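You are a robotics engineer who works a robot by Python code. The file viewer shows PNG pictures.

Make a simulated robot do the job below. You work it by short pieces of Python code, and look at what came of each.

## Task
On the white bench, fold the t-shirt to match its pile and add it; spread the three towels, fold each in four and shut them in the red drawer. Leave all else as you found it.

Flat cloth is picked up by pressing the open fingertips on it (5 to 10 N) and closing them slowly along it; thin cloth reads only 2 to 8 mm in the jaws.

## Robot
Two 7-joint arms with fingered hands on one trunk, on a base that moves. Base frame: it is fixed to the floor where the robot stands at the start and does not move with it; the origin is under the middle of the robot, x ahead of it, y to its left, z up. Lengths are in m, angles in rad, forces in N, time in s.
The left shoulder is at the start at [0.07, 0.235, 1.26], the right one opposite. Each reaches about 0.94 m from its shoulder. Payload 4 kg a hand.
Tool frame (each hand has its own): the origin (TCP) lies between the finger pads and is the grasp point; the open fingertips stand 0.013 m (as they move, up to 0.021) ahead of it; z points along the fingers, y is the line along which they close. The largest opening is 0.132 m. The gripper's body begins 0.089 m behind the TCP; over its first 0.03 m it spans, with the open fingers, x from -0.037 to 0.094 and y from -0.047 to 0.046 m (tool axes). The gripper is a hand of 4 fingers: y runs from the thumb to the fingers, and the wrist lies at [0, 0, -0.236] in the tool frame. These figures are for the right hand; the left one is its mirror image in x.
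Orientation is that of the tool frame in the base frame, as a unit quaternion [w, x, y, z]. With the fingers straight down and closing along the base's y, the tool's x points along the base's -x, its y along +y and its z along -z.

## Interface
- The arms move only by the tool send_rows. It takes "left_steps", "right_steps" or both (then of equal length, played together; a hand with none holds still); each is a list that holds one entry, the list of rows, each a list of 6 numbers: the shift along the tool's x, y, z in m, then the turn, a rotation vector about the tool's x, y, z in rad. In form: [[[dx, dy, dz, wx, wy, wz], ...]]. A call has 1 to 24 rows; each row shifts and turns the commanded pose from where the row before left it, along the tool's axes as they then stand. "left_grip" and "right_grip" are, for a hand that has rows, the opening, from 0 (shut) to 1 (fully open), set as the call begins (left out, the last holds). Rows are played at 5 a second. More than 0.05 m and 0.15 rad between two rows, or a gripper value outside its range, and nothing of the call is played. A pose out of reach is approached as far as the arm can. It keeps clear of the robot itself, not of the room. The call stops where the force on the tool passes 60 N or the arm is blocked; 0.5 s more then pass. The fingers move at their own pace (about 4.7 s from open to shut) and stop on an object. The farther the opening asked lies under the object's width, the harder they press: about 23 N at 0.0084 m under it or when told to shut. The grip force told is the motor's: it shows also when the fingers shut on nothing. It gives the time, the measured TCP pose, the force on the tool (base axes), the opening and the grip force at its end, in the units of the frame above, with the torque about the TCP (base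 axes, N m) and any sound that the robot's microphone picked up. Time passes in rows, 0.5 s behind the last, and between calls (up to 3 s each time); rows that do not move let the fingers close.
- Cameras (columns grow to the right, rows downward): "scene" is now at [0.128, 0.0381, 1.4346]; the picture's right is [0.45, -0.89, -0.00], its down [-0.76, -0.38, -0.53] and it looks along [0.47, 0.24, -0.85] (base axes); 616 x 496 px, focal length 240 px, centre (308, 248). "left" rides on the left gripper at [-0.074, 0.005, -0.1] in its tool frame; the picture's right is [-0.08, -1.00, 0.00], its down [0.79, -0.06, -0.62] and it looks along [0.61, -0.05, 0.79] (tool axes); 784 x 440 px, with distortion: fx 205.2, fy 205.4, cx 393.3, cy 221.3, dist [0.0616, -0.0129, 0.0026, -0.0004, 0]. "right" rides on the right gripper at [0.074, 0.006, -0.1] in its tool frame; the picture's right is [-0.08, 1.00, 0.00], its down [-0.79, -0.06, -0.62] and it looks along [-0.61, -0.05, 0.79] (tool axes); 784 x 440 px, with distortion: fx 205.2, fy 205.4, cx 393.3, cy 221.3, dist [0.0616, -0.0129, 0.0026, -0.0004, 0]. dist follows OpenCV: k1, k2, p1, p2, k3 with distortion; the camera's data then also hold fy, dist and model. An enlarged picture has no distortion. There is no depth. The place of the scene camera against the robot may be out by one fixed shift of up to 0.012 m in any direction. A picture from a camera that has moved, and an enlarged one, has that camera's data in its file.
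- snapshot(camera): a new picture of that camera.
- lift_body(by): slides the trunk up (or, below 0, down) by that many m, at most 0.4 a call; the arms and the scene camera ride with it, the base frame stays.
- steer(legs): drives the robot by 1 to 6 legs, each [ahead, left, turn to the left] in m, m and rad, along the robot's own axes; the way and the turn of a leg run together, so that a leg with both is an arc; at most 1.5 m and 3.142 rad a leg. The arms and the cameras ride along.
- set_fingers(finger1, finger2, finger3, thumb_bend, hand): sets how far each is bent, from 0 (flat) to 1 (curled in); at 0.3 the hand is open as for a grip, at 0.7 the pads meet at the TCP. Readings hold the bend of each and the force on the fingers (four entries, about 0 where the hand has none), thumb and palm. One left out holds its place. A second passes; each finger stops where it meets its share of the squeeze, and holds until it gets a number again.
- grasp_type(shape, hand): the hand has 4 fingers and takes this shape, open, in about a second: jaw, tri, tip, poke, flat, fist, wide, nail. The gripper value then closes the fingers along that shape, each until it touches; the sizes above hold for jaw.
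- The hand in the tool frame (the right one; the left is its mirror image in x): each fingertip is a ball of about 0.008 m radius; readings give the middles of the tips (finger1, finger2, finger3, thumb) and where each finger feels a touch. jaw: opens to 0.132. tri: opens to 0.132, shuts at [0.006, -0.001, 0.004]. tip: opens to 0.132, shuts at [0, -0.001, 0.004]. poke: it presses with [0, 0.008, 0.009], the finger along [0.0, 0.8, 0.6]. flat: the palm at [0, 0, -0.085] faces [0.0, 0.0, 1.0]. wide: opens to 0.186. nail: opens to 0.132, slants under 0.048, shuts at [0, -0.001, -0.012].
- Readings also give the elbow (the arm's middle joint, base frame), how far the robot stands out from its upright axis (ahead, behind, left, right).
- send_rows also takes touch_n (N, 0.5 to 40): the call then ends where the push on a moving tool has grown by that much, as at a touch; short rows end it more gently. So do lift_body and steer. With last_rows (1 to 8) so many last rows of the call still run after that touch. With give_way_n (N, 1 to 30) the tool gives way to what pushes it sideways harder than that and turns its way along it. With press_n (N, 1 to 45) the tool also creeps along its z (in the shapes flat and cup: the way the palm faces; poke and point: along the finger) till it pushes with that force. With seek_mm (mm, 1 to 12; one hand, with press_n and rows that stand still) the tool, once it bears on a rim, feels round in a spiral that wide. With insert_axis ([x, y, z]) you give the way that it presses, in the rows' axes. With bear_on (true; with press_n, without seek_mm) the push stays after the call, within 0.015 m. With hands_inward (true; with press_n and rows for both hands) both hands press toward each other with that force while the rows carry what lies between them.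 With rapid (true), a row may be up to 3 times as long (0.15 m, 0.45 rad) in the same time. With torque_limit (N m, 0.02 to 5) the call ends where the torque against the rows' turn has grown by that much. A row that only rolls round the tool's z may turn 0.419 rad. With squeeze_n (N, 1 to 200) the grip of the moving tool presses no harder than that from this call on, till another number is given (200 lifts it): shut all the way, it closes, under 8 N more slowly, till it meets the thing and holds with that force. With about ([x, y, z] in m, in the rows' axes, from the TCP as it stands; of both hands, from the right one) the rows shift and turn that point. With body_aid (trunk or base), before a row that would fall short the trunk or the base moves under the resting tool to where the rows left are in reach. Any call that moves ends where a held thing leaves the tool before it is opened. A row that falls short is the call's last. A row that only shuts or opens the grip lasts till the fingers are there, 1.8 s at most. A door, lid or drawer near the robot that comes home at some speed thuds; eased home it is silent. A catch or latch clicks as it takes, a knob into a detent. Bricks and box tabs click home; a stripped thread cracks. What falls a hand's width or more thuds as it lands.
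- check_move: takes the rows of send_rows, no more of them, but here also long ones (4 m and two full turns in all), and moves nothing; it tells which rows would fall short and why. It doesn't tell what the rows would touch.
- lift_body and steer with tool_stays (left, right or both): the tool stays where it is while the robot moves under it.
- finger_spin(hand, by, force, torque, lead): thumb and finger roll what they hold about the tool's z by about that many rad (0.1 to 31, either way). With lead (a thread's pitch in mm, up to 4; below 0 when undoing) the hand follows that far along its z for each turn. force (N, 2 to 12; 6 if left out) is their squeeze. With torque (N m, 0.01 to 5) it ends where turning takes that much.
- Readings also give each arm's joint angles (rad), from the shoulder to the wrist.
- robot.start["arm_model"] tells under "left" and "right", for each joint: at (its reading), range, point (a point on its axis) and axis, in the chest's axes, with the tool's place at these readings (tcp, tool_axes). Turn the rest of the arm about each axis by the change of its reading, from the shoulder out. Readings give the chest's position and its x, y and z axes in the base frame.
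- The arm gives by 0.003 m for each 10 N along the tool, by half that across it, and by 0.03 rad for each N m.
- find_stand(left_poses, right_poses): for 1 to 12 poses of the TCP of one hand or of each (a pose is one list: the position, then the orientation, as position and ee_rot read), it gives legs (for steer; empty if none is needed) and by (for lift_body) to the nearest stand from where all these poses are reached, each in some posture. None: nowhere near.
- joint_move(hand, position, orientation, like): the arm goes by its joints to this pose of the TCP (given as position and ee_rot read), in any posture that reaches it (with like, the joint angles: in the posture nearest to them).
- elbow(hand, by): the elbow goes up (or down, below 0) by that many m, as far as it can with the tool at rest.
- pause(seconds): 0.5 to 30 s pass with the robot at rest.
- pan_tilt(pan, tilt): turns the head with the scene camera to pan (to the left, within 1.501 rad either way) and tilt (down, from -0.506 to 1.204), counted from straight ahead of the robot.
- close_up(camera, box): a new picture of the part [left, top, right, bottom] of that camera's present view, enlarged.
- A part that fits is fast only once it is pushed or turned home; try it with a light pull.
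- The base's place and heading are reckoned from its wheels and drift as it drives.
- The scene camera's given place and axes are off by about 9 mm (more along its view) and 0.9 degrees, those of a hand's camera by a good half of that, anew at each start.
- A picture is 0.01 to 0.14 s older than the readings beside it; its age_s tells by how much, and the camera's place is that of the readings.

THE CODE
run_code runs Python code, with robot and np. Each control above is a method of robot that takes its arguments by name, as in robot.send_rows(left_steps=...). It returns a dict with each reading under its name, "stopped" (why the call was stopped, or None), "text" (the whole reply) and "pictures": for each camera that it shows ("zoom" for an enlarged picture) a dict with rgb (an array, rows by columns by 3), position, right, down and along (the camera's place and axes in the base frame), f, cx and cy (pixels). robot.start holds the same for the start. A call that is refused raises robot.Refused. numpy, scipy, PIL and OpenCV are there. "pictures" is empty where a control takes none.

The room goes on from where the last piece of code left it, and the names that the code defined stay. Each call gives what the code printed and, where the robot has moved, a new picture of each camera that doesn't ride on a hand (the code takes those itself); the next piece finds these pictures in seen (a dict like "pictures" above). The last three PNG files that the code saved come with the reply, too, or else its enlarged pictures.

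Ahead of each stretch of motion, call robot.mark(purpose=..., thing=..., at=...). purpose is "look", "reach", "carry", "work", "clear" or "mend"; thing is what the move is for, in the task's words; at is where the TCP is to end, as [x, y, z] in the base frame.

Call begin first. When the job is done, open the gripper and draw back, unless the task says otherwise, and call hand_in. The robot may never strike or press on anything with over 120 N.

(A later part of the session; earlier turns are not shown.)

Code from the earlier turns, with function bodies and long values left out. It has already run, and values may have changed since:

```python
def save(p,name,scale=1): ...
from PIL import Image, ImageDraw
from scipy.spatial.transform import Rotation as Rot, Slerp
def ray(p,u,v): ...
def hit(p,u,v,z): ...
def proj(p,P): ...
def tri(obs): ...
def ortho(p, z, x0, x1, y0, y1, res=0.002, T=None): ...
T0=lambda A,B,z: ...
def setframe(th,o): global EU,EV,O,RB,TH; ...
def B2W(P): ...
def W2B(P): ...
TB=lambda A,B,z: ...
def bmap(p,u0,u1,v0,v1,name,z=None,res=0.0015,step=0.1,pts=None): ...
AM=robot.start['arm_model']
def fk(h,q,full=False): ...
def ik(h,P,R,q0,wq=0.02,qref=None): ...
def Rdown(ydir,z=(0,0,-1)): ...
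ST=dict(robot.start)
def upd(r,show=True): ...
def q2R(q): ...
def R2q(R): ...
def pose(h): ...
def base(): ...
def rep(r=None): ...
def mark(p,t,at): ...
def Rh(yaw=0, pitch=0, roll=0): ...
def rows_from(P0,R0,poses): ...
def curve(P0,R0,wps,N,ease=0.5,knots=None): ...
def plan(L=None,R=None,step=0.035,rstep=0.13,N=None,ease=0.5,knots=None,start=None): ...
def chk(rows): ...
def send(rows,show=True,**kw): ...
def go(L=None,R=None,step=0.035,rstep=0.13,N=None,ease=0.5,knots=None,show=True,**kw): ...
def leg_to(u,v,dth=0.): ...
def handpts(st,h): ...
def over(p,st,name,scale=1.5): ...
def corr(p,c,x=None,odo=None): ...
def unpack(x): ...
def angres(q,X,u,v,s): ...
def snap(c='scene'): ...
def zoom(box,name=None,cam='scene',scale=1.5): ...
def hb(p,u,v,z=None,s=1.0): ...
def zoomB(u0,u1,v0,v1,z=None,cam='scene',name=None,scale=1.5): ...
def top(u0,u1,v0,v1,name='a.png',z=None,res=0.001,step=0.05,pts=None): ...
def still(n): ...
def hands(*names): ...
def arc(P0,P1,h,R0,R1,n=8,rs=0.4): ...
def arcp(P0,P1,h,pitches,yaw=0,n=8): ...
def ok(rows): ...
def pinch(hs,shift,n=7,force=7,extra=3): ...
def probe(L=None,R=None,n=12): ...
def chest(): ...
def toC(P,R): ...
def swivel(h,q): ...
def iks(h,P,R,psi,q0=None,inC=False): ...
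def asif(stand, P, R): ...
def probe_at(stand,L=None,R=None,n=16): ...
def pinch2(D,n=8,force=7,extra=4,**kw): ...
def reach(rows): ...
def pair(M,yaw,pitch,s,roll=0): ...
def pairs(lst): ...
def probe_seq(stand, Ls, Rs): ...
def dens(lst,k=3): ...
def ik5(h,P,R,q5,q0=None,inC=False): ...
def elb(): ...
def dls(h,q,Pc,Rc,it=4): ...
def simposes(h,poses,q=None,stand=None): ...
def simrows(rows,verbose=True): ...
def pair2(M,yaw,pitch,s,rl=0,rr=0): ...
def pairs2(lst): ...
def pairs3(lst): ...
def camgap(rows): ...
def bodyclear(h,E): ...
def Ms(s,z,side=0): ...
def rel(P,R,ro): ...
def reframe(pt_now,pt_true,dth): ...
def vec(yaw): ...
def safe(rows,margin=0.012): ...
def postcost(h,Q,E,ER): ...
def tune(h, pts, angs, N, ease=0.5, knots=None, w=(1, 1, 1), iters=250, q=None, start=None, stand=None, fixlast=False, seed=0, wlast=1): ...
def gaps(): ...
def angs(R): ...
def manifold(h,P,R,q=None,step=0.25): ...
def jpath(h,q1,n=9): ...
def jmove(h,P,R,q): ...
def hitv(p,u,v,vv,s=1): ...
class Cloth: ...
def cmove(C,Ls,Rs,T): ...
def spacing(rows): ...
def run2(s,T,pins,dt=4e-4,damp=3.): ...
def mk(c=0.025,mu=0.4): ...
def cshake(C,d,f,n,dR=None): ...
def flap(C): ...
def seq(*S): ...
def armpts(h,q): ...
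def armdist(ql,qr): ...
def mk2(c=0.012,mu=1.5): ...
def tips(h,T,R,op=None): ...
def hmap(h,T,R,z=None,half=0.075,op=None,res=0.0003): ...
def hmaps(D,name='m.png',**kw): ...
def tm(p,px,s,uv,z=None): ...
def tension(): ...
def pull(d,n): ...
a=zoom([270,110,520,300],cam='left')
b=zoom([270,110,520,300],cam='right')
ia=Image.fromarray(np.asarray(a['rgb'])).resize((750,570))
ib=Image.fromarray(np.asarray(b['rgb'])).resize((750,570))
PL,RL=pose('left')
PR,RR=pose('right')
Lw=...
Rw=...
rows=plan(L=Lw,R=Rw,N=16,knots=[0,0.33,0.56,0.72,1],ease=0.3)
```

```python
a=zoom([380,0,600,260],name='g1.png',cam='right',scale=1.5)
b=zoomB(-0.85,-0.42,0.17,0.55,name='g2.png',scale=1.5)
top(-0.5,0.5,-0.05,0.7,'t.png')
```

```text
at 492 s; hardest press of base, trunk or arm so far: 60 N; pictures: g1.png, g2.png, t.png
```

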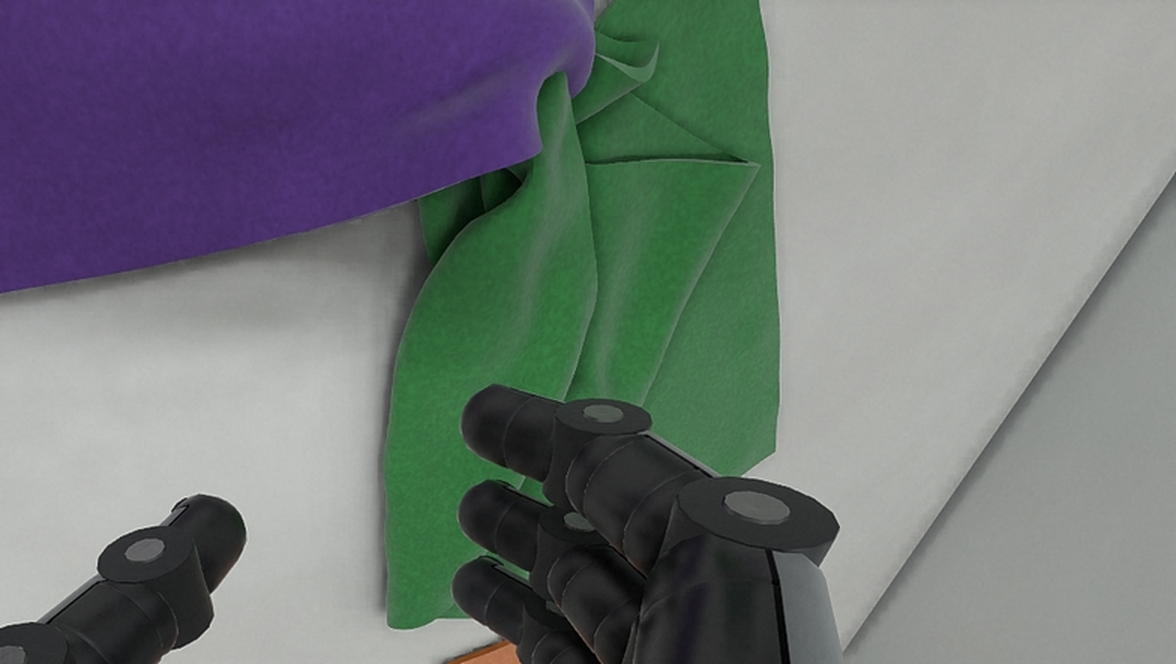

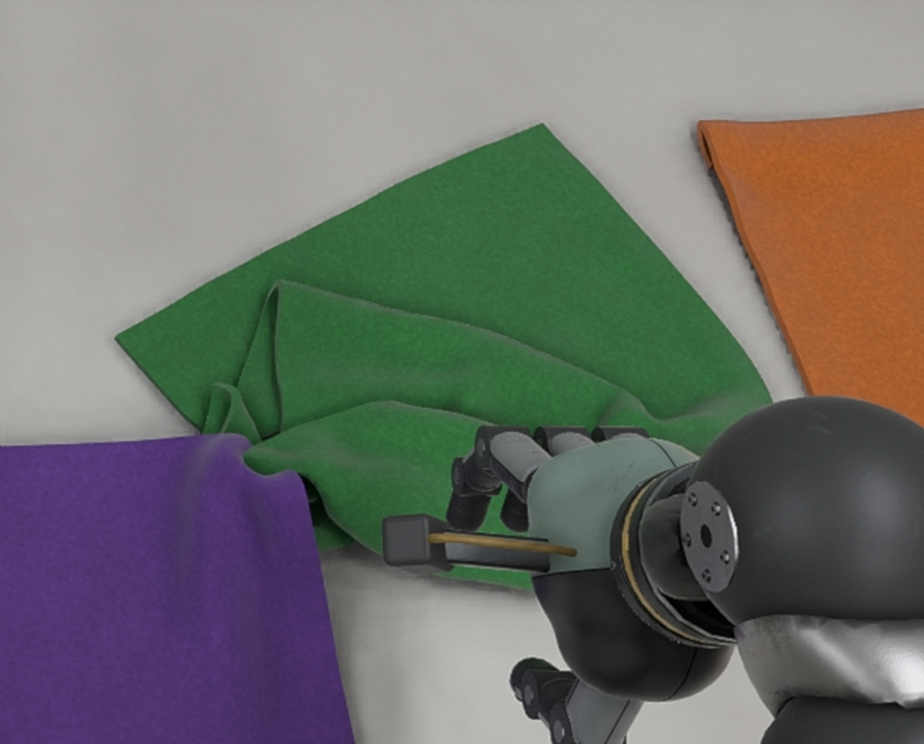

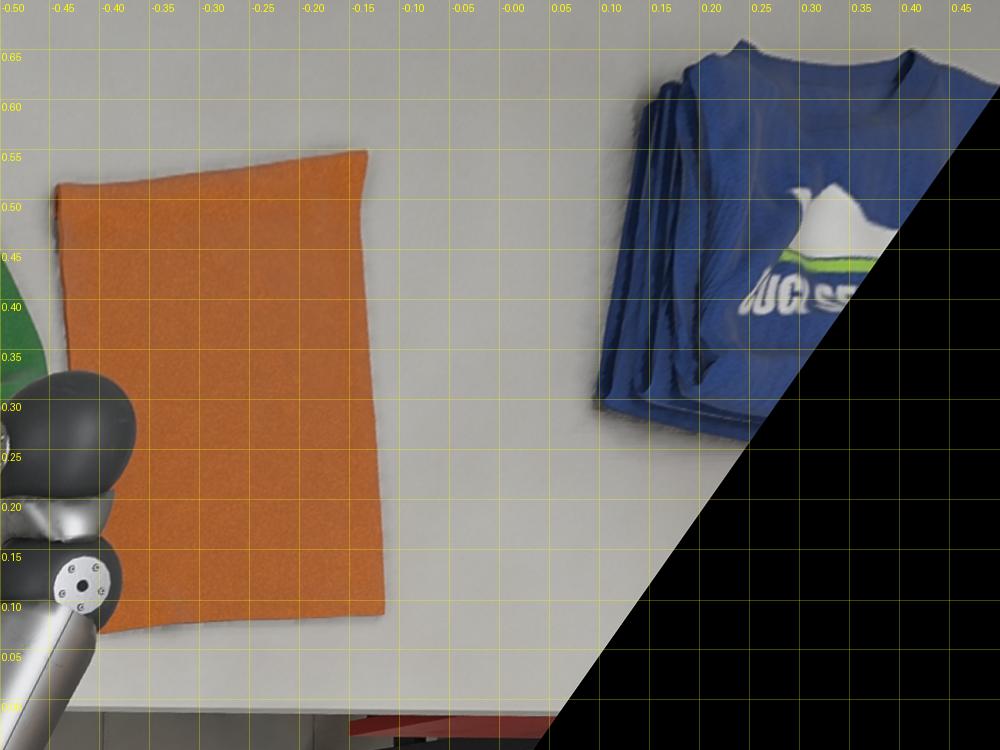

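```python
print(np.array(AM['left']['range']).round(2).T)
print([k for k in ST.keys()])
print({k:ST[k] for k in ST if 'stand' in k or 'out' in k or 'chest' in k})
def sim2(h,poses,stand,cz,q=None):
    dz=ST['chest position'][2]-cz
    return simposes(h,[(np.array(P,float)+[0,0,dz],R) for P,R in poses],q,stand)
def Rz_(yaw,tilt,az=0):
    # hand with closing line at yaw (when vertical), fingertips tilted by tilt toward direction az (deg from +v, ccw)
    ax=np.cross([0,0,-1.],vec(az))
    return Rot.from_rotvec(ax*np.radians(tilt)).as_matrix()@Rh(yaw)
print(Rz_(90,60).round(2))
for bv,cz in[(-0.15,1.46),(-0.2,1.46),(-0.25,1.46),(-0.25,1.3),(-0.3,1.3),(-0.3,1.22),(-0.35,1.22)]:
    for tilt in(60,75,90,105):
        h='right'; P0,R0=pose(h)
        st=(-0.635,bv,0)
        ps=curve(np.array([-0.525,0.4,cz-0.45]),Rz_(-90,10),[(np.array([-0.525,0.31,1.28]),Rz_(-90,tilt))],20)
        Q,E,ER=sim2(h,[(np.array([-0.525,0.4,cz-0.45]),Rz_(-45,10))]*3+ps,st,cz)
        print(bv,cz,tilt,'err %.3f'%ER[-1],'clear',bodyclear(h,E[-1]),Q[-1].round(2))
```

```text
[[-1.15 -0.4  -2.57  0.03 -1.47 -2.01 -3.  ]
 [ 2.97  2.57  2.57  2.51  1.47  2.01  3.  ]]
['stopped', 'text', 'time_s', 'left_position', 'left_ee_rot', 'left_force', 'left_torque', 'left_opening', 'left_gripper_force', 'left_shape', 'left_bend', 'left_finger forces', 'left_fingertips', 'left_joint angles', 'left_elbow', 'right_position', 'right_ee_rot', 'right_force', 'right_torque', 'right_opening', 'right_gripper_force', 'right_shape', 'right_bend', 'right_finger forces', 'right_fingertips', 'right_joint angles', 'right_elbow', 'trunk travel left (down, up)', 'robot x, y, heading', 'stands out', 'chest position', 'chest axes', 'head pan, tilt', 'pictures', 'arm_model', "left joints allow a turn about the tool's z of", "right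 joints allow a turn about the tool's z of", 'left_mean force', 'right_mean force', 'left_touch', 'right_touch', 'the right upper arm leant on something, up to 60 N', 'hardest press of base, trunk or arm so far', 'stops so far', 'stopped in row 5 (right hand)', 'stopped in row 9 (left hand)', 'stopped in row 8 (left hand)', 'stopped in row 7 (left hand)', 'cut short']
{'stands out': [0.5, 0.29, 0.35, 0.34], 'chest position': [-0.1543, 1.2408, 1.4543], 'chest axes': [[0.9526, 0.3042, -0.0016], [-0.3042, 0.9526, -0.0001], [0.0015, 0.0005, 1.0]], "left joints allow a turn about the tool's z of": [4.712, -4.014], "right joints allow a turn about the tool's z of": [3.84, -4.014]}
[[-0.   -1.    0.  ]
 [-0.5   0.    0.87]
 [-0.87  0.   -0.5 ]]
-0.15 1.46 60 err 0.047 clear 0.039 [ 1.99  0.2  -2.56  2.51  1.47 -2.    2.74]
-0.15 1.46 75 err 0.077 clear 0.039 [ 2.01  0.21 -2.57  2.51  1.14 -1.95  3.  ]
-0.15 1.46 90 err 0.140 clear 0.039 [ 2.07  0.2  -2.57  2.51  1.08 -1.96  3.  ]
-0.15 1.46 105 err 0.210 clear 0.039 [ 2.12  0.12 -2.57  2.47  1.05 -2.01  3.  ]
-0.2 1.46 60 err 0.003 clear 0.039 [ 1.15  0.78 -1.57  2.51  0.55 -1.77  2.6 ]
-0.2 1.46 75 err 0.039 clear 0.039 [ 1.98  0.42 -2.57  2.5   1.   -1.73  3.  ]
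-0.2 1.46 90 err 0.114 clear 0.039 [ 2.01  0.34 -2.57  2.44  1.   -1.77  3.  ]
-0.2 1.46 105 err 0.187 clear 0.039 [ 2.05  0.17 -2.57  2.34  1.03 -1.92  3.  ]
-0.25 1.46 60 err 0.000 clear 0.039 [ 0.94  0.71 -1.32  2.38  0.63 -1.68  2.32]
-0.25 1.46 75 err 0.012 clear 0.039 [ 1.93  0.44 -2.57  2.37  0.99 -1.63  3.  ]
-0.25 1.46 90 err 0.000 clear 0.039 [ 0.44  0.48 -1.28  2.28  1.45 -0.62  1.32]
-0.25 1.46 105 err 0.000 clear 0.039 [ 0.2   0.46 -1.08  2.14  1.14 -0.2   1.51]
-0.25 1.3 60 err 0.591 clear 0.039 [ 2.97  2.57 -2.57  2.51  1.47 -2.01  0.29]
-0.25 1.3 75 err 0.000 clear 0.039 [ 1.15  0.67 -1.16  2.46  0.49 -1.8   2.35]
-0.25 1.3 90 err 0.010 clear 0.039 [ 2.29  0.44 -2.57  2.47  1.   -1.69  3.  ]
-0.25 1.3 105 err 0.085 clear 0.039 [ 2.32  0.38 -2.57  2.42  1.   -1.72  3.  ]
-0.3 1.3 60 err 0.000 clear 0.039 [ 1.11  0.44 -0.93  2.19  0.83 -1.99  1.75]
-0.3 1.3 75 err 0.000 clear 0.039 [ 1.2   0.64 -1.25  2.3   0.81 -1.7   2.07]
-0.3 1.3 90 err 0.000 clear 0.039 [ 2.06  0.62 -2.32  2.33  0.78 -1.56  2.94]
-0.3 1.3 105 err 0.000 clear 0.039 [ 0.69  0.44 -1.13  2.25  1.32 -0.69  1.33]
-0.3 1.22 60 err 1.205 clear 0.039 [-1.15  0.73  0.76  2.51  1.47 -2.01  2.18]
-0.3 1.22 75 err 0.000 clear 0.039 [ 1.24  0.5  -1.01  2.24  0.8  -1.85  1.86]
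-0.3 1.22 90 err 0.000 clear 0.039 [ 1.53  0.74 -1.5   2.32  0.7  -1.58  2.38]
-0.3 1.22 105 err 0.023 clear 0.039 [ 2.36  0.43 -2.57  2.29  1.   -1.58  3.  ]
-0.35 1.22 60 err 0.000 clear 0.039 [ 1.23  0.26 -0.76  1.92  0.83 -2.01  1.53]
-0.35 1.22 75 err 0.000 clear 0.039 [ 1.31  0.44 -1.1   2.04  1.22 -1.78  1.5 ]
-0.35 1.22 90 err 0.000 clear 0.039 [ 1.33  0.51 -1.35  2.1   1.47 -1.45  1.48]
-0.35 1.22 105 err 0.000 clear 0.032 [ 0.54  0.   -0.55  2.15  0.75 -0.75  1.18]
at 492 s; hardest press of base, trunk or arm so far: 60 N; pictures: none, as the robot has not moved
```

```python
print(ST['trunk travel left (down, up)'])
for cz in(1.22,1.26,1.30):
    for vend in(0.68,0.72):
        o=[]
        for tilt in(20,30,40,50,60):
            h='right'; st=(-0.635,-0.135,0)
            ps=curve(np.array([-0.51,0.45,1.05]),Rz_(-90,60),[(np.array([-0.525,vend,0.845]),Rz_(-90,tilt))],12)
            Q,E,ER=sim2(h,[(np.array([-0.5,0.4,0.9]),Rz_(-45,40))]*3+ps+[ps[-1]]*3,st,cz)
            o.append('%d: e%.3f q4=%.2f q6=%.2f'%(tilt,ER[-1],Q[-1,3],Q[-1,5]))
        print(cz,vend,' | '.join(o))
```

```text
[-0.934, 0.006]
1.22 0.68 20: e0.000 q4=0.53 q6=-1.26 | 30: e0.000 q4=0.87 q6=-1.21 | 40: e0.000 q4=1.05 q6=-1.08 | 50: e0.000 q4=1.17 q6=-0.93 | 60: e0.000 q4=1.23 q6=-0.83
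1.22 0.72 20: e1.386 q4=2.51 q6=-2.01 | 30: e0.000 q4=0.41 q6=-0.99 | 40: e0.000 q4=0.76 q6=-0.94 | 50: e0.000 q4=0.93 q6=-0.82 | 60: e0.000 q4=1.01 q6=-0.72
1.26 0.68 20: e0.000 q4=0.37 q6=-1.13 | 30: e0.000 q4=0.79 q6=-1.13 | 40: e0.000 q4=0.98 q6=-1.01 | 50: e0.000 q4=1.09 q6=-0.86 | 60: e0.000 q4=1.12 q6=-0.74
1.26 0.72 20: e0.100 q4=0.03 q6=-0.92 | 30: e0.004 q4=0.14 q6=-0.83 | 40: e0.000 q4=0.65 q6=-0.86 | 50: e0.000 q4=0.82 q6=-0.74 | 60: e0.000 q4=0.88 q6=-0.62
1.3 0.68 20: e0.092 q4=0.36 q6=-0.85 | 30: e0.000 q4=0.64 q6=-0.99 | 40: e0.000 q4=0.86 q6=-0.88 | 50: e0.000 q4=0.96 q6=-0.72 | 60: e0.000 q4=0.98 q6=-0.52
1.3 0.72 20: e0.829 q4=0.03 q6=-0.62 | 30: e0.073 q4=0.73 q6=-1.06 | 40: e0.000 q4=0.42 q6=-0.69 | 50: e0.000 q4=0.64 q6=-0.59 | 60: e0.000 q4=0.69 q6=-0.41
at 492 s; hardest press of base, trunk or arm so far: 60 N; pictures: none, as the robot has not moved
```

```python
G3=np.array([-0.535,0.512,0]);G4=np.array([-0.797,0.362,0]); e_=(G3-G4)/np.linalg.norm(G3-G4); n_=np.array([-e_[1],e_[0],0])
TL=G4+0.021*e_-0.020*n_; TR=G3-0.021*e_-0.022*n_
st1=(-0.60,-0.20,np.radians(8)); CZ=1.27; dz=ST['chest position'][2]-CZ
def pre(st,P,R,dz): 
    p,r=asif(st,P,R); return p+[0,0,dz],r
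W={}
for h,T,yw in(('left',TL,120),('right',TR,-60)):
    P,R=pre(st1,T+[0,0,0.885],Rz_(yw,8,20),dz); W[h]=[(P,R)]
    print(h,P,angs(R))
rows=plan(L=W['left'],R=W['right'],N=15)
print(len(rows['left']))
o=simrows(rows); print({h:bodyclear(h,o[h][1]) for h in o},camgap(rows))
for h,T,yw in(('left',TL,120),('right',TR,-60)):
    ps=curve(T+[0,0,0.885],Rz_(yw,8,20),[(T+[0,0,0.815],Rh(yw,-3))],6)
    Q,E,ER=sim2(h,ps,st1,CZ,o[h][0][-1]); print(h,Q[-1].round(2),ER.max(),bodyclear(h,E))
```

```text
left [-1.0395  0.2735  1.0693] [112.2614  -1.3848  -7.88  ]
right [-0.798   0.3697  1.0693] [-67.7386   1.3848   7.88  ]
17
  sim left min q2 -0.05 (row 17), min|elbow y| 0.205, min q6 -1.98, max q4 2.05, q5 -0.69..0.06, err 0.0000, low elbow 1.11 end [ 0.42 -0.05 -0.36  1.68  0.06 -1.98  2.26]
  sim right min q2 -0.14 (row 1), min|elbow y| 0.199, min q6 -1.84, max q4 2.02, q5 -0.44..0.15, err 0.0000, low elbow 1.11 end [ 0.63 -0.07 -0.15  1.34  0.15 -1.83  1.21]
{'left': 0.021, 'right': 0.019} 0.23361943504091628
left [ 0.39 -0.12 -0.23  1.49  0.07 -1.87  2.15] 8.599641701949794e-14 0.008
right [ 0.7  -0.1  -0.08  1.01  0.14 -1.74  1.18] 1.226483639042748e-12 0.024
at 492 s; hardest press of base, trunk or arm so far: 60 N; pictures: none, as the robot has not moved
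```

```python
res_=[]
for CZ in(1.27,1.30):
  for bu,bv,hd in[(-0.60,-0.20,8),(-0.56,-0.21,12),(-0.52,-0.21,15),(-0.50,-0.20,18),(-0.55,-0.23,10),(-0.58,-0.23,8)]:
    st=(bu,bv,np.radians(hd)); dz=ST['chest position'][2]-CZ
    W={h:[pre(st,T+[0,0,0.885],Rz_(yw,10,20),dz)] for h,T,yw in(('left',TL,120),('right',TR,-60))}
    rows=plan(L=W['left'],R=W['right'],N=15); o=simrows(rows,False); s_=''
    for h,T,yw in(('left',TL,120),('right',TR,-60)):
        ps=curve(T+[0,0,0.885],Rz_(yw,10,20),[(T+[0,0,0.815],Rh(yw,-3))],6)
        Q,E,ER=sim2(h,ps,st,CZ,o[h][0][-1]); s_+=' | %s q4 %.2f q6 %.2f err %.3f cl %.3f/%.3f'%(h[0],Q[-1,3],Q[-1,5],ER.max(),bodyclear(h,o[h][1]),bodyclear(h,E))
    print(CZ,bu,bv,hd,s_)
```

```text
1.27 -0.6 -0.2 8  | l q4 1.49 q6 -1.87 err 0.000 cl 0.024/0.008 | r q4 1.01 q6 -1.74 err 0.000 cl 0.019/0.024
1.27 -0.56 -0.21 12  | l q4 1.39 q6 -1.84 err 0.000 cl 0.021/0.008 | r q4 0.99 q6 -1.73 err 0.000 cl 0.019/0.025
1.27 -0.52 -0.21 15  | l q4 1.33 q6 -1.82 err 0.000 cl 0.020/0.011 | r q4 0.98 q6 -1.72 err 0.000 cl 0.019/0.025
1.27 -0.5 -0.2 18  | l q4 1.31 q6 -1.82 err 0.000 cl 0.016/0.008 | r q4 1.07 q6 -1.76 err 0.000 cl 0.019/0.027
1.27 -0.55 -0.23 10  | l q4 1.33 q6 -1.82 err 0.000 cl 0.026/0.015 | r q4 0.74 q6 -1.62 err 0.000 cl 0.019/0.021
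1.27 -0.58 -0.23 8  | l q4 1.37 q6 -1.83 err 0.000 cl 0.025/0.012 | r q4 0.75 q6 -1.63 err 0.000 cl 0.019/0.022
1.3 -0.6 -0.2 8  | l q4 1.43 q6 -1.79 err 0.000 cl 0.027/0.008 | r q4 0.94 q6 -1.66 err 0.000 cl 0.019/0.023
1.3 -0.56 -0.21 12  | l q4 1.32 q6 -1.76 err 0.000 cl 0.022/0.007 | r q4 0.91 q6 -1.64 err 0.000 cl 0.019/0.024
1.3 -0.52 -0.21 15  | l q4 1.26 q6 -1.74 err 0.000 cl 0.021/0.009 | r q4 0.90 q6 -1.64 err 0.000 cl 0.020/0.024
1.3 -0.5 -0.2 18  | l q4 1.25 q6 -1.74 err 0.000 cl 0.018/0.008 | r q4 1.00 q6 -1.68 err 0.000 cl 0.020/0.026
1.3 -0.55 -0.23 10  | l q4 1.27 q6 -1.74 err 0.000 cl 0.026/0.014 | r q4 0.63 q6 -1.52 err 0.000 cl 0.020/0.020
1.3 -0.58 -0.23 8  | l q4 1.30 q6 -1.75 err 0.000 cl 0.026/0.012 | r q4 0.63 q6 -1.53 err 0.000 cl 0.020/0.021
at 492 s; hardest press of base, trunk or arm so far: 60 N; pictures: none, as the robot has not moved
```

```python
CZ=1.28; st1=(-0.55,-0.22,np.radians(11)); dz=ST['chest position'][2]-CZ
W={h:[pre(st1,T+[0,0,0.89],Rz_(yw,10,20),dz)] for h,T,yw in(('left',TL,120),('right',TR,-60))}
rows=plan(L=W['left'],R=W['right'],N=16)
if safe(rows):
    mark('reach','green towel',TR+[0,0,0.89])
    r=send(rows,show=False)
    if not r['stopped']:
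        r=upd(robot.steer(legs=[leg_to(*st1)]),False)
        if not r['stopped']:
            r=upd(robot.lift_body(by=CZ-ST['chest position'][2]),False)
    rep(r)
    top(-1.0,-0.1,-0.05,0.65,'t.png')
    hands('h.png')
    hmaps({'left':(TL+[0,0,0.815],Rh(120,-3)),'right':(TR+[0,0,0.815],Rh(-60,-3))})
```

```text
sim left min q2 -0.05 (row 17), min|elbow y| 0.208, min q6 -1.90, max q4 2.05, q5 -0.69..0.06, err 0.0000, low elbow 1.11 end [ 0.47 -0.05 -0.32  1.59  0.06 -1.9   2.16]
  sim right min q2 -0.13 (row 1), min|elbow y| 0.199, min q6 -1.77, max q4 2.02, q5 -0.44..0.19, err 0.0000, low elbow 1.11 end [ 0.66 -0.09 -0.17  1.26  0.19 -1.76  1.24]
  clear {'left': 0.024, 'right': 0.019} camgap 0.236
17 rows: every row is in reach
left fingertips at the last pose, as now bent (base frame): [[0.386, 1.565, 1.063], [0.368, 1.552, 1.059], [0.35, 1.538, 1.055], [0.408, 1.497, 1.062]]
right fingertips at the last pose, as now bent (base frame): [[0.58, 1.302, 1.065], [0.563, 1.288, 1.061], [0.544, 1.275, 1.057], [0.521, 1.343, 1.061]]
t=502.7 stopped=None base=[-0.532 -0.217  0.174] chestz=1.281
  l P=[-0.7394  0.3603  0.8912] y=[-0.87 -0.49 -0.03] z=[-0.06  0.17 -0.98] F=[ 0.1 -0.7  1.3] op=0.0498 gf=0.2 ff=[0.0, 0.0, 0.0, 0.0, 0.0, 0.0] q=[ 0.45 -0.05 -0.32  1.63  0.04 -1.91  2.18]
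  r P=[-0.51    0.4855  0.8917] y=[0.88 0.48 0.03] z=[-0.06  0.16 -0.98] F=[0.4 0.1 0. ] op=0.0507 gf=0.0 ff=[0.1, 0.0, 0.0, 0.0, 0.1, 0.0] q=[ 0.65 -0.08 -0.19  1.3   0.24 -1.78  1.22]
   hardest press of base, trunk or arm so far 60 N
   stops so far 1
at 503 s; hardest press of base, trunk or arm so far: 60 N; pictures: scene, t.png, h.png, m.png
```

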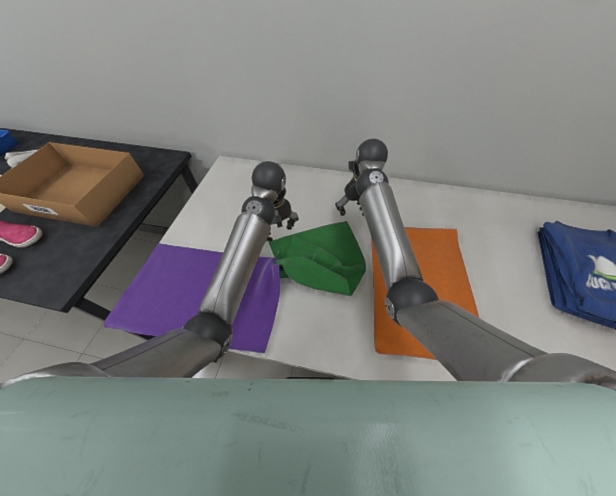

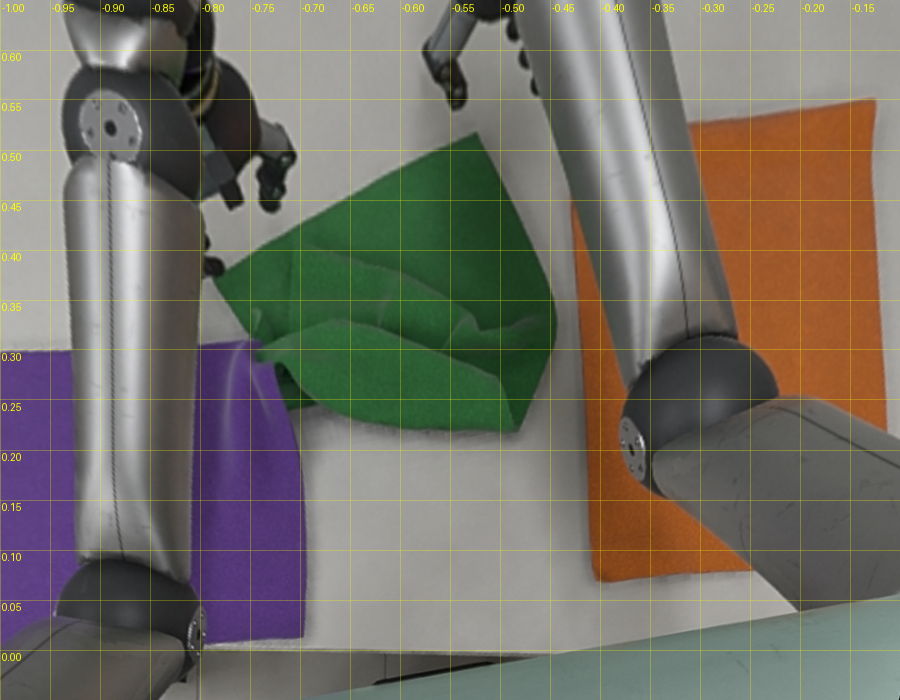

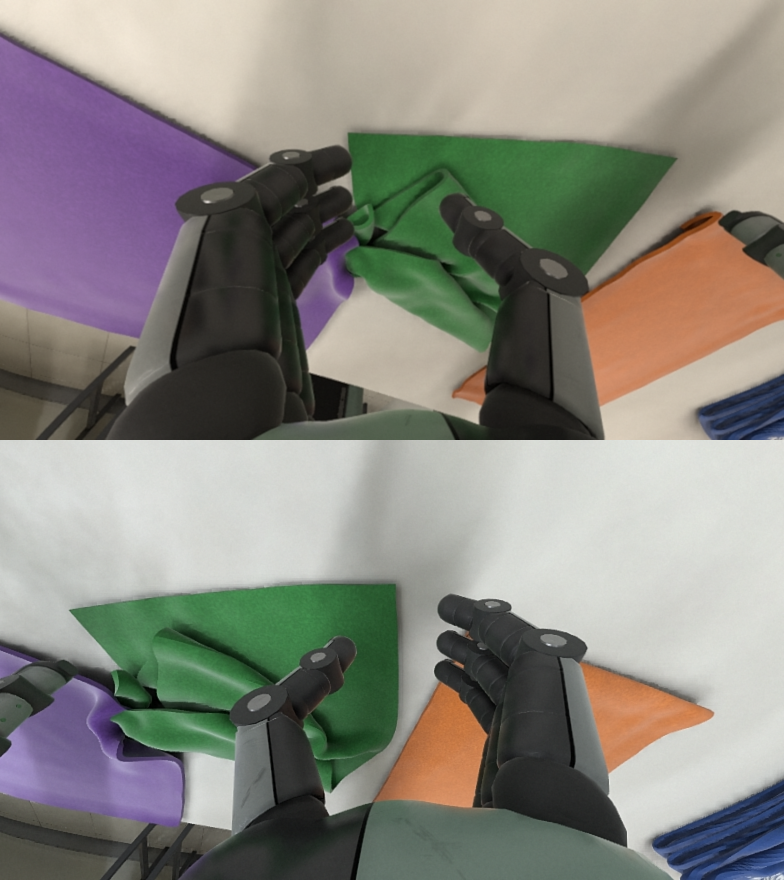

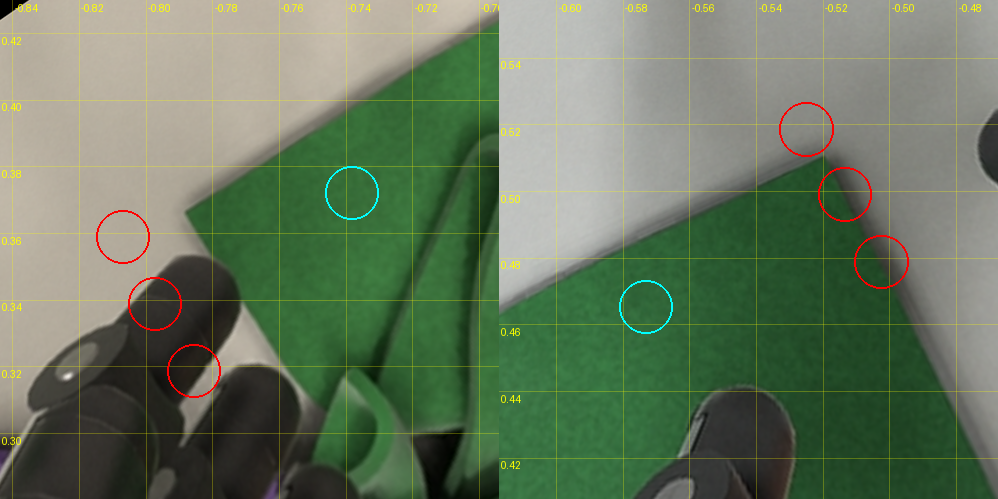

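```python
pl=zoom([320,100,480,260],cam='left'); pr=zoom([330,100,450,200],cam='right')
po=zoom([620,170,780,290],name='o.png',cam='left',scale=1.2)
ps_=zoom([255,215,375,305],name='g.png',cam='scene',scale=1.5)
Image.fromarray(np.asarray(pl['rgb'])).save('l.png'); print(pl['rgb'].shape,pr['rgb'].shape)
```

```text
(443, 784, 3) (443, 784, 3)
at 503 s; hardest press of base, trunk or arm so far: 60 N; pictures: o.png, g.png, l.png
```

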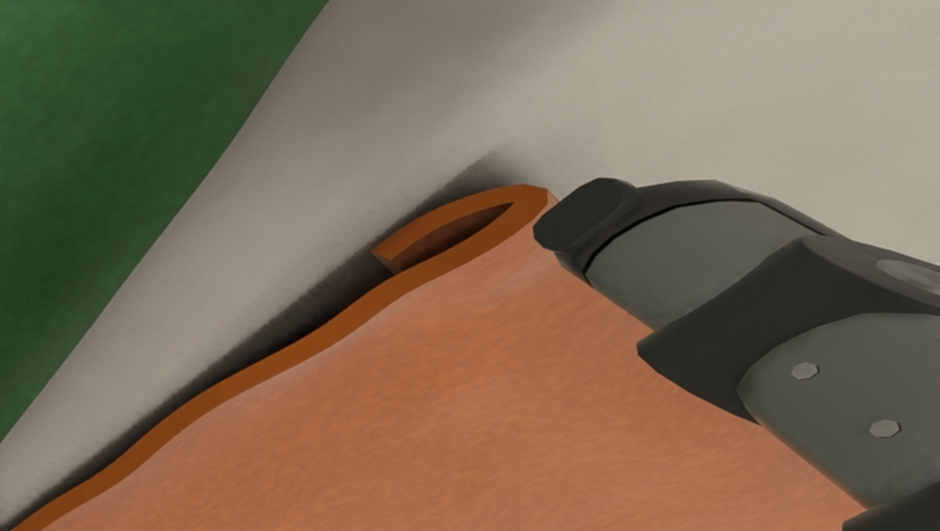

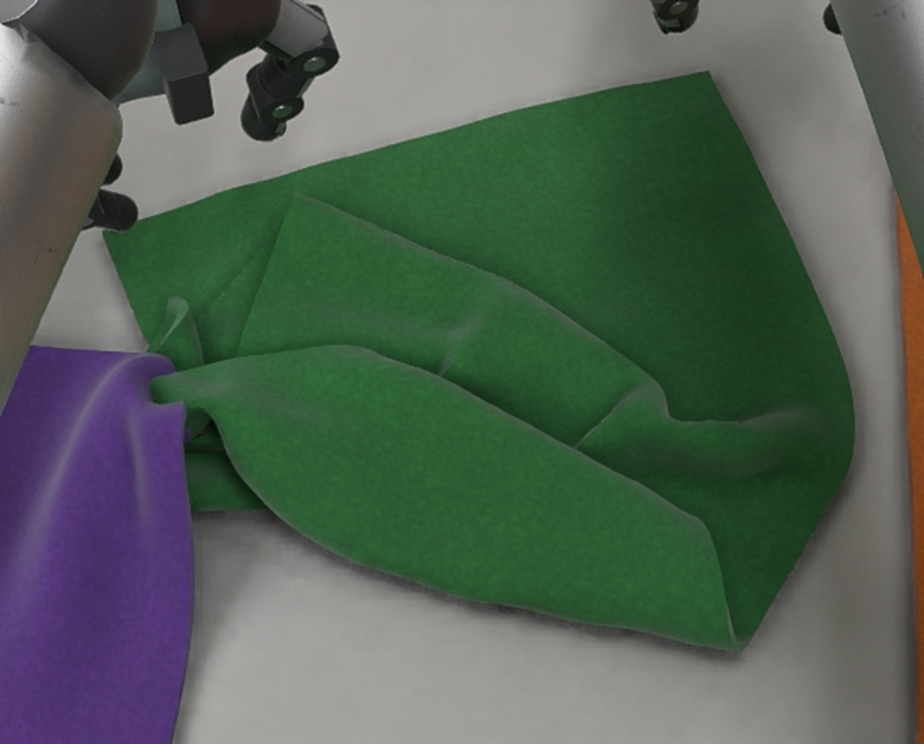

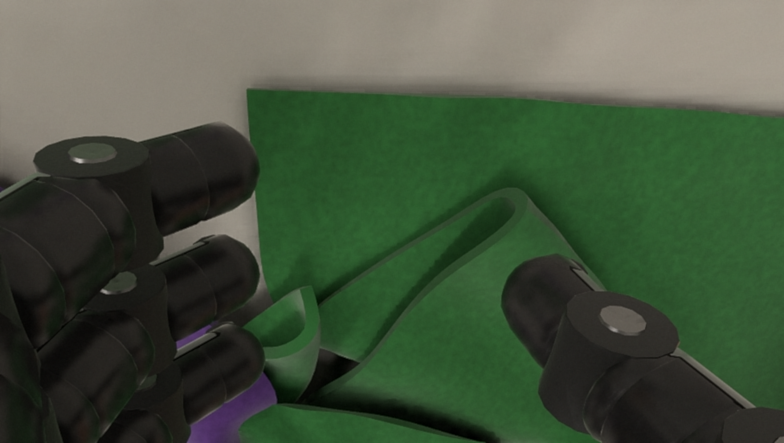

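```python
sl,sr=snap('left'),snap('right')
X,e=tri([(pl,248,89),(ps_,104/1.5,233/1.5),(sr,69,169)]); print('G4',W2B(X),e)
X,e=tri([(pl,248,89),(sr,69,169)]); print('G4 hands',W2B(X),e)
X,e=tri([(sl,677,158),(ps_,709/1.5,72/1.5),(sr,396,144)]); print('G3',W2B(X),e)
X,e=tri([(sl,677,158),(sr,396,144)]); print('G3 hands',W2B(X),e)
for z in(0.80,0.805,0.81): print(z,hb(pl,248,89,z),hb(sr,396,144,z))
```

```text
G4 [-0.785   0.3654  0.7999] [0.0029235930982728655, 0.0020511254151885515, 0.0037652846817263913]
G4 hands [-0.7869  0.3631  0.7957] [0.002614729566121266, 0.002614729566121566]
G3 [-0.5209  0.5123  0.8017] [0.0016776776917713744, 0.001014662112157331, 0.0024718417394134036]
G3 hands [-0.5198  0.5124  0.8007] [0.0019734074226739084, 0.0019734074226736287]
0.8 [-0.7879  0.3661  0.8   ] [-0.5188  0.5106  0.8   ]
0.805 [-0.7875  0.3669  0.805 ] [-0.5192  0.5111  0.805 ]
0.81 [-0.7871  0.3678  0.81  ] [-0.5196  0.5117  0.81  ]
at 503 s; hardest press of base, trunk or arm so far: 60 N; pictures: none, as the robot has not moved
```

```python
G4=np.array([-0.788,0.366,0]);G3=np.array([-0.519,0.511,0])
yL,yR=123,-64
TL=G4-0.021*vec(yL)+0.020*np.array([0.548,-0.836,0]); TR=G3-0.021*vec(yR)+0.021*np.array([0.436,-0.90,0])
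rows=plan(L=[(TL+[0,0,0.85],Rz_(yL,3,20)),(TL+[0,0,0.823],Rh(yL,-3))],R=[(TR+[0,0,0.85],Rz_(yR,3,20)),(TR+[0,0,0.823],Rh(yR,-3))],N=7)
if safe(rows,0.008):
    mark('reach','green towel',TR+[0,0,0.82])
    send(rows)
    def realclear(h):
        c=np.array(ST['chest position']);A=np.array(ST['chest axes']); e=A@(np.array(ST[h+'_elbow'])-c); return bodyclear(h,e)
    print(realclear('left'),realclear('right'))
    hands('h.png')
```

```text
sim left min q2 -0.11 (row 7), min|elbow y| 0.193, min q6 -1.90, max q4 1.59, q5 0.05..0.06, err 0.0000, low elbow 0.98 end [ 0.47 -0.11 -0.14  1.38  0.06 -1.83  2.09]
  sim right min q2 -0.15 (row 7), min|elbow y| 0.181, min q6 -1.76, max q4 1.24, q5 0.23..0.25, err 0.0000, low elbow 1.03 end [ 0.79 -0.15 -0.1   0.85  0.23 -1.66  1.25]
  clear {'left': 0.016, 'right': 0.019} camgap 0.263
7 rows: every row is in reach
left fingertips at the last pose, as now bent (base frame): [[0.519, 1.298, 0.816], [0.504, 1.281, 0.816], [0.489, 1.263, 0.816], [0.556, 1.237, 0.82]]
right fingertips at the last pose, as now bent (base frame): [[0.754, 1.069, 0.816], [0.738, 1.052, 0.816], [0.721, 1.037, 0.816], [0.691, 1.102, 0.821]]
t=504.7 stopped=None base=[-0.532 -0.217  0.174] chestz=1.281
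  l P=[-0.7593  0.3607  0.822 ] y=[-0.84 -0.54 -0.05] z=[ 0.04  0.03 -1.  ] F=[ 0.5 -0.3  1.7] op=0.0498 gf=0.0 ff=[0.0, 0.0, 0.0, 0.1, 0.1, 0.1] q=[ 0.46 -0.1  -0.16  1.39  0.08 -1.84  2.09]
  r P=[-0.5292  0.4834  0.822 ] y=[ 0.9   0.44 -0.05] z=[-0.05 -0.02 -1.  ] F=[ 0.3  0.1 -0.1] op=0.0507 gf=0.2 ff=[0.1, 0.1, 0.0, 0.1, 0.0, 0.1] q=[ 0.78 -0.15 -0.11  0.88  0.24 -1.67  1.24]
   left joints allow a turn about the tool's z of [2.967, -1.92]
   right joints allow a turn about the tool's z of [2.618, -5.585]
   hardest press of base, trunk or arm so far 60 N
   stops so far 1
0.017 0.019
at 505 s; hardest press of base, trunk or arm so far: 60 N; pictures: scene, h.png
```

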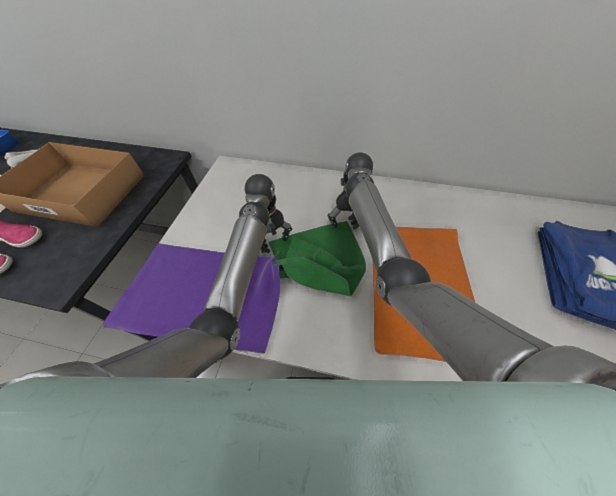

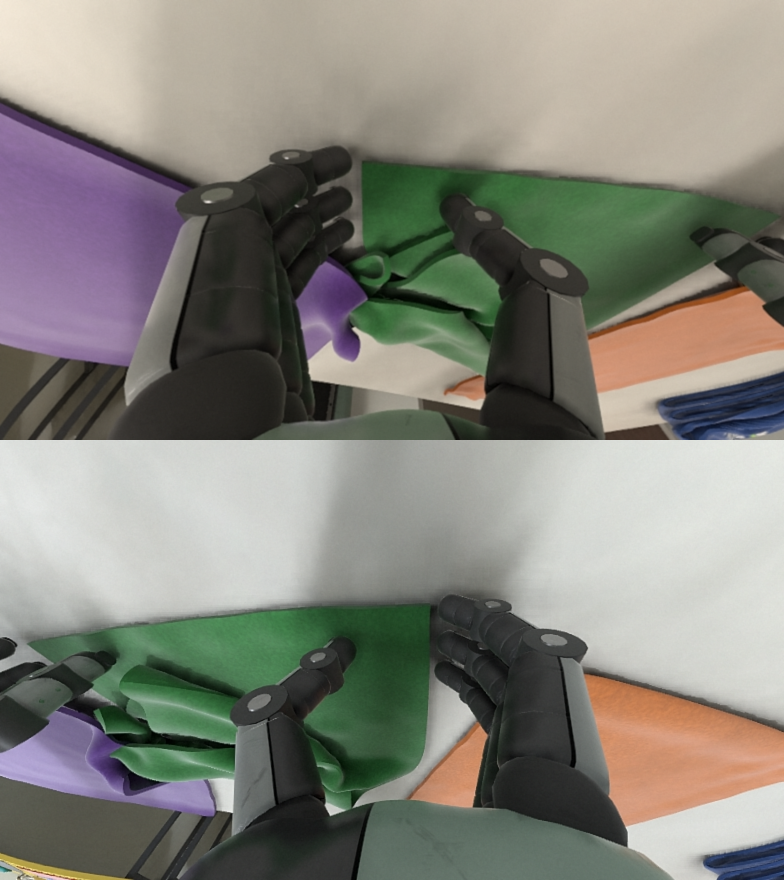

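```python
send({h:still(4) for h in('left','right')},press_n=6,show=False)
print(pose('left')[0],pose('right')[0],ST['left_force'],ST['right_force'])
r=pinch2({'left':-0.021*vec(yL),'right':-0.021*vec(yR)},n=7,force=6,extra=6)
a=zoom([270,110,520,300],cam='left'); b=zoom([270,110,520,300],cam='right')
Image.fromarray(np.hstack([np.asarray(a['rgb']),np.asarray(b['rgb'])])).save('h.png')
```

```text
[-0.7592  0.3606  0.818 ] [-0.5291  0.4835  0.8165] [-0.5, -0.4, 1.9] [0.1, -1.5, 5.6]
t=509.1 stopped=None base=[-0.532 -0.217  0.174] chestz=1.280
  l P=[-0.7409  0.3729  0.8192] y=[-0.84 -0.54 -0.05] z=[ 0.04  0.03 -1.  ] F=[1.9 0.1 6.8] op=0.0000 gf=23.2 ff=[0.1, 0.0, 0.1, 0.0, 0.1, 0.1] q=[ 0.5  -0.13 -0.18  1.32  0.09 -1.8   2.11]
  r P=[-0.5485  0.4747  0.816 ] y=[ 0.9   0.44 -0.05] z=[-0.05 -0.02 -1.  ] F=[ 0.7 -0.   5.8] op=0.0013 gf=23.0 ff=[0.0, 2.8, 0.0, 0.0, 0.0, 0.0] q=[ 0.77 -0.17 -0.13  0.87  0.25 -1.65  1.25]
   left_mean force [0.39, -1.24, 6.77]
   right_mean force [0.54, -0.9, 5.86]
   right_touch [None, [-0.0017, 0.0056, 0.0151], None, None]
   left joints allow a turn about the tool's z of [6.283, -1.92]
   right joints allow a turn about the tool's z of [2.618, -5.585]
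   hardest press of base, trunk or arm so far 60 N
   stops so far 1
left gap f2-thumb 0.0201 [-0.0098  0.0122 -0.003  -0.007 ]
right gap f2-thumb 0.0249 [ 0.      0.0068  0.0012 -0.0179]
at 509 s; hardest press of base, trunk or arm so far: 60 N; pictures: scene, h.png
```

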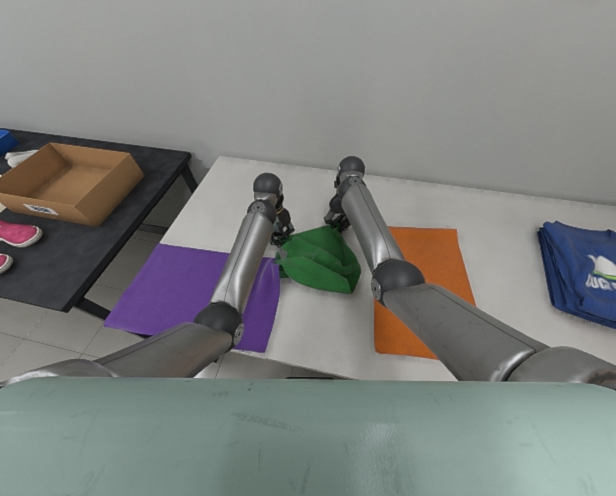

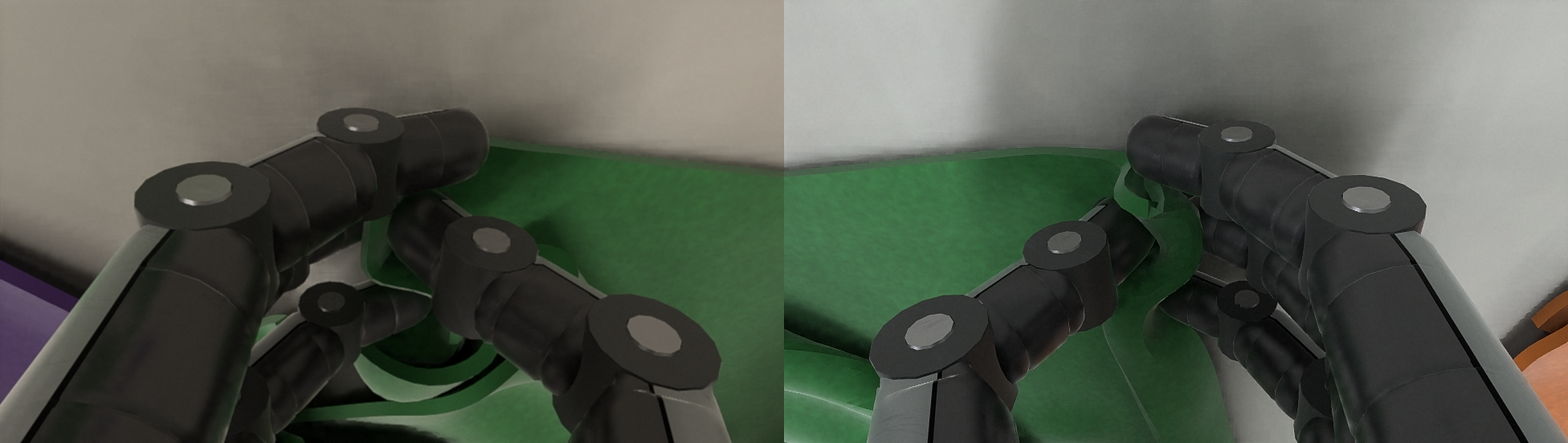

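```python
def pairP(u,v,z,ang,sp):
    a=np.radians(ang); d=np.array([np.cos(a),np.sin(a),0])*sp/2; M=np.array([u,v,z]); return M-d,M+d
A_=[pairP(-0.645,0.418,0.90,27,0.222),pairP(-0.645,0.40,1.02,21,0.226),pairP(-0.645,0.39,1.12,14,0.228)]
wl=tune('left',[a[0] for a in A_],[(120,0,-14),(112,0,-38),(104,0,-58)],N=14,iters=150,w=(1,1,0.6))
wr=tune('right',[a[1] for a in A_],[(-64,0,14),(-69,0,38),(-76,0,58)],N=14,iters=150,w=(1,1,0.6))
rows=plan(L=wl,R=wr,N=14); print(len(rows['left']),spacing(rows)); print(safe(rows))
```

```text
left cost 0.98 [[125.0, 2.0, -15.0], [109.0, -2.0, -52.0], [107.0, -0.0, -59.0]] end q [ 0.66  0.48 -0.76  2.24  0.   -1.72  2.5 ]
right cost 1.63 [[-67.0, 16.0, 17.0], [-66.0, 10.0, 24.0], [-71.0, 3.0, 78.0]] end q [ 0.35  0.44 -0.74  2.25  0.63 -1.03  1.63]
16 [0.219 0.22  0.221 0.222 0.223 0.223 0.227 0.231 0.234 0.236 0.236 0.234 0.231 0.229 0.228 0.228]
  sim left min q2 -0.10 (row 1), min|elbow y| 0.192, min q6 -1.90, max q4 2.24, q5 0.00..0.12, err 0.0000, low elbow 0.99 end [ 0.66  0.48 -0.76  2.24  0.   -1.72  2.5 ]
  sim right min q2 -0.16 (row 1), min|elbow y| 0.175, min q6 -1.91, max q4 2.25, q5 0.27..0.63, err 0.0000, low elbow 0.99 end [ 0.35  0.44 -0.74  2.25  0.63 -1.03  1.64]
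  clear {'left': 0.017, 'right': 0.016} camgap 0.196
16 rows: every row is in reach
left fingertips at the last pose, as now bent (base frame): [[0.545, 1.255, 1.138], [0.529, 1.271, 1.114], [0.524, 1.247, 1.097], [0.535, 1.252, 1.117]]
right fingertips at the last pose, as now bent (base frame): [[0.648, 1.076, 1.139], [0.662, 1.058, 1.116], [0.645, 1.064, 1.094], [0.645, 1.072, 1.116]]
True
at 510 s; hardest press of base, trunk or arm so far: 60 N; pictures: scene
```

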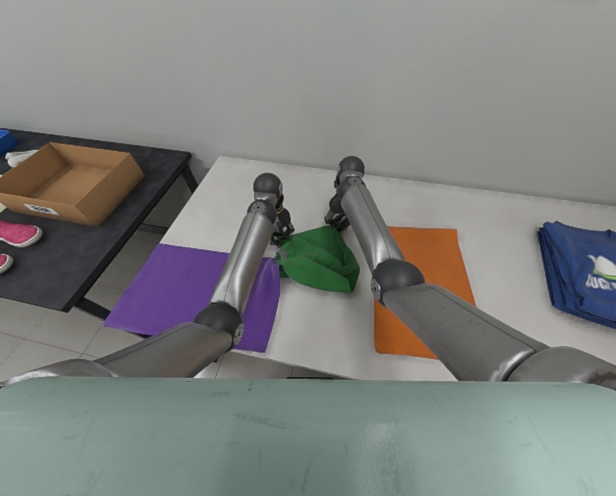

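```python
A_=[pairP(-0.645,0.418,0.90,27,0.221),pairP(-0.645,0.40,1.02,21,0.224),pairP(-0.645,0.39,1.12,14,0.226)]
wl=[(a[0],Rh(*g)) for a,g in zip(A_,[(120,0,-16),(112,0,-42),(104,0,-62)])]
wr=[(a[1],Rh(*g)) for a,g in zip(A_,[(-64,0,16),(-69,0,42),(-76,0,62)])]
rows=plan(L=wl,R=wr,N=15,knots=[0,0.28,0.68,1]); print(len(rows['left']),spacing(rows))
if safe(rows):
    mark('work','green towel',A_[-1][1])
    send(rows); gaps(); print(tension())
    zoom([200,120,440,360],name='z.png',scale=1.3)
    hands('h.png')
```

```text
15 [0.218 0.219 0.22  0.22  0.221 0.222 0.223 0.223 0.224 0.224 0.224 0.225 0.225 0.226 0.226]
  sim left min q2 -0.11 (row 1), min|elbow y| 0.190, min q6 -1.86, max q4 2.26, q5 -0.06..0.09, err 0.0000, low elbow 0.98 end [ 0.64  0.52 -0.76  2.26 -0.06 -1.64  2.55]
  sim right min q2 -0.17 (row 1), min|elbow y| 0.174, min q6 -1.72, max q4 2.21, q5 0.26..0.51, err 0.0000, low elbow 0.97 end [ 0.6   0.44 -0.79  2.21  0.51 -1.52  1.9 ]
  clear {'left': 0.016, 'right': 0.015} camgap 0.224
15 rows: every row is in reach
left fingertips at the last pose, as now bent (base frame): [[0.545, 1.254, 1.138], [0.53, 1.27, 1.114], [0.525, 1.247, 1.097], [0.535, 1.251, 1.117]]
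right fingertips at the last pose, as now bent (base frame): [[0.654, 1.079, 1.137], [0.661, 1.058, 1.114], [0.639, 1.063, 1.096], [0.646, 1.073, 1.116]]
t=513.1 stopped=None base=[-0.532 -0.217  0.174] chestz=1.279
  l P=[-0.753   0.3621  1.1165] y=[-0.97 -0.24 -0.01] z=[-0.21  0.86 -0.47] F=[6.9 2.2 1.9] op=0.0000 gf=22.9 ff=[0.0, 0.1, 0.0, 0.0, 0.0, 0.0] q=[ 0.64  0.52 -0.77  2.27 -0.04 -1.65  2.55]
  r P=[-0.5378  0.4164  1.1166] y=[ 0.97  0.25 -0.  ] z=[-0.22  0.85 -0.48] F=[-5.  -2.6  0.8] op=0.0004 gf=23.0 ff=[0.1, 0.1, 0.0, 0.0, 0.0, 0.1] q=[ 0.59  0.44 -0.79  2.22  0.53 -1.53  1.88]
   left joints allow a turn about the tool's z of [6.109, -0.698]
   right joints allow a turn about the tool's z of [1.571, -5.934]
   hardest press of base, trunk or arm so far 60 N
   stops so far 1
left gap 0.0194 [-0.0098  0.0116 -0.0074 -0.007 ]
right gap 0.0194 [-0.0109  0.0101 -0.0073 -0.0083]
(7.3, 0.222)
at 514 s; hardest press of base, trunk or arm so far: 60 N; pictures: scene, z.png, h.png
```

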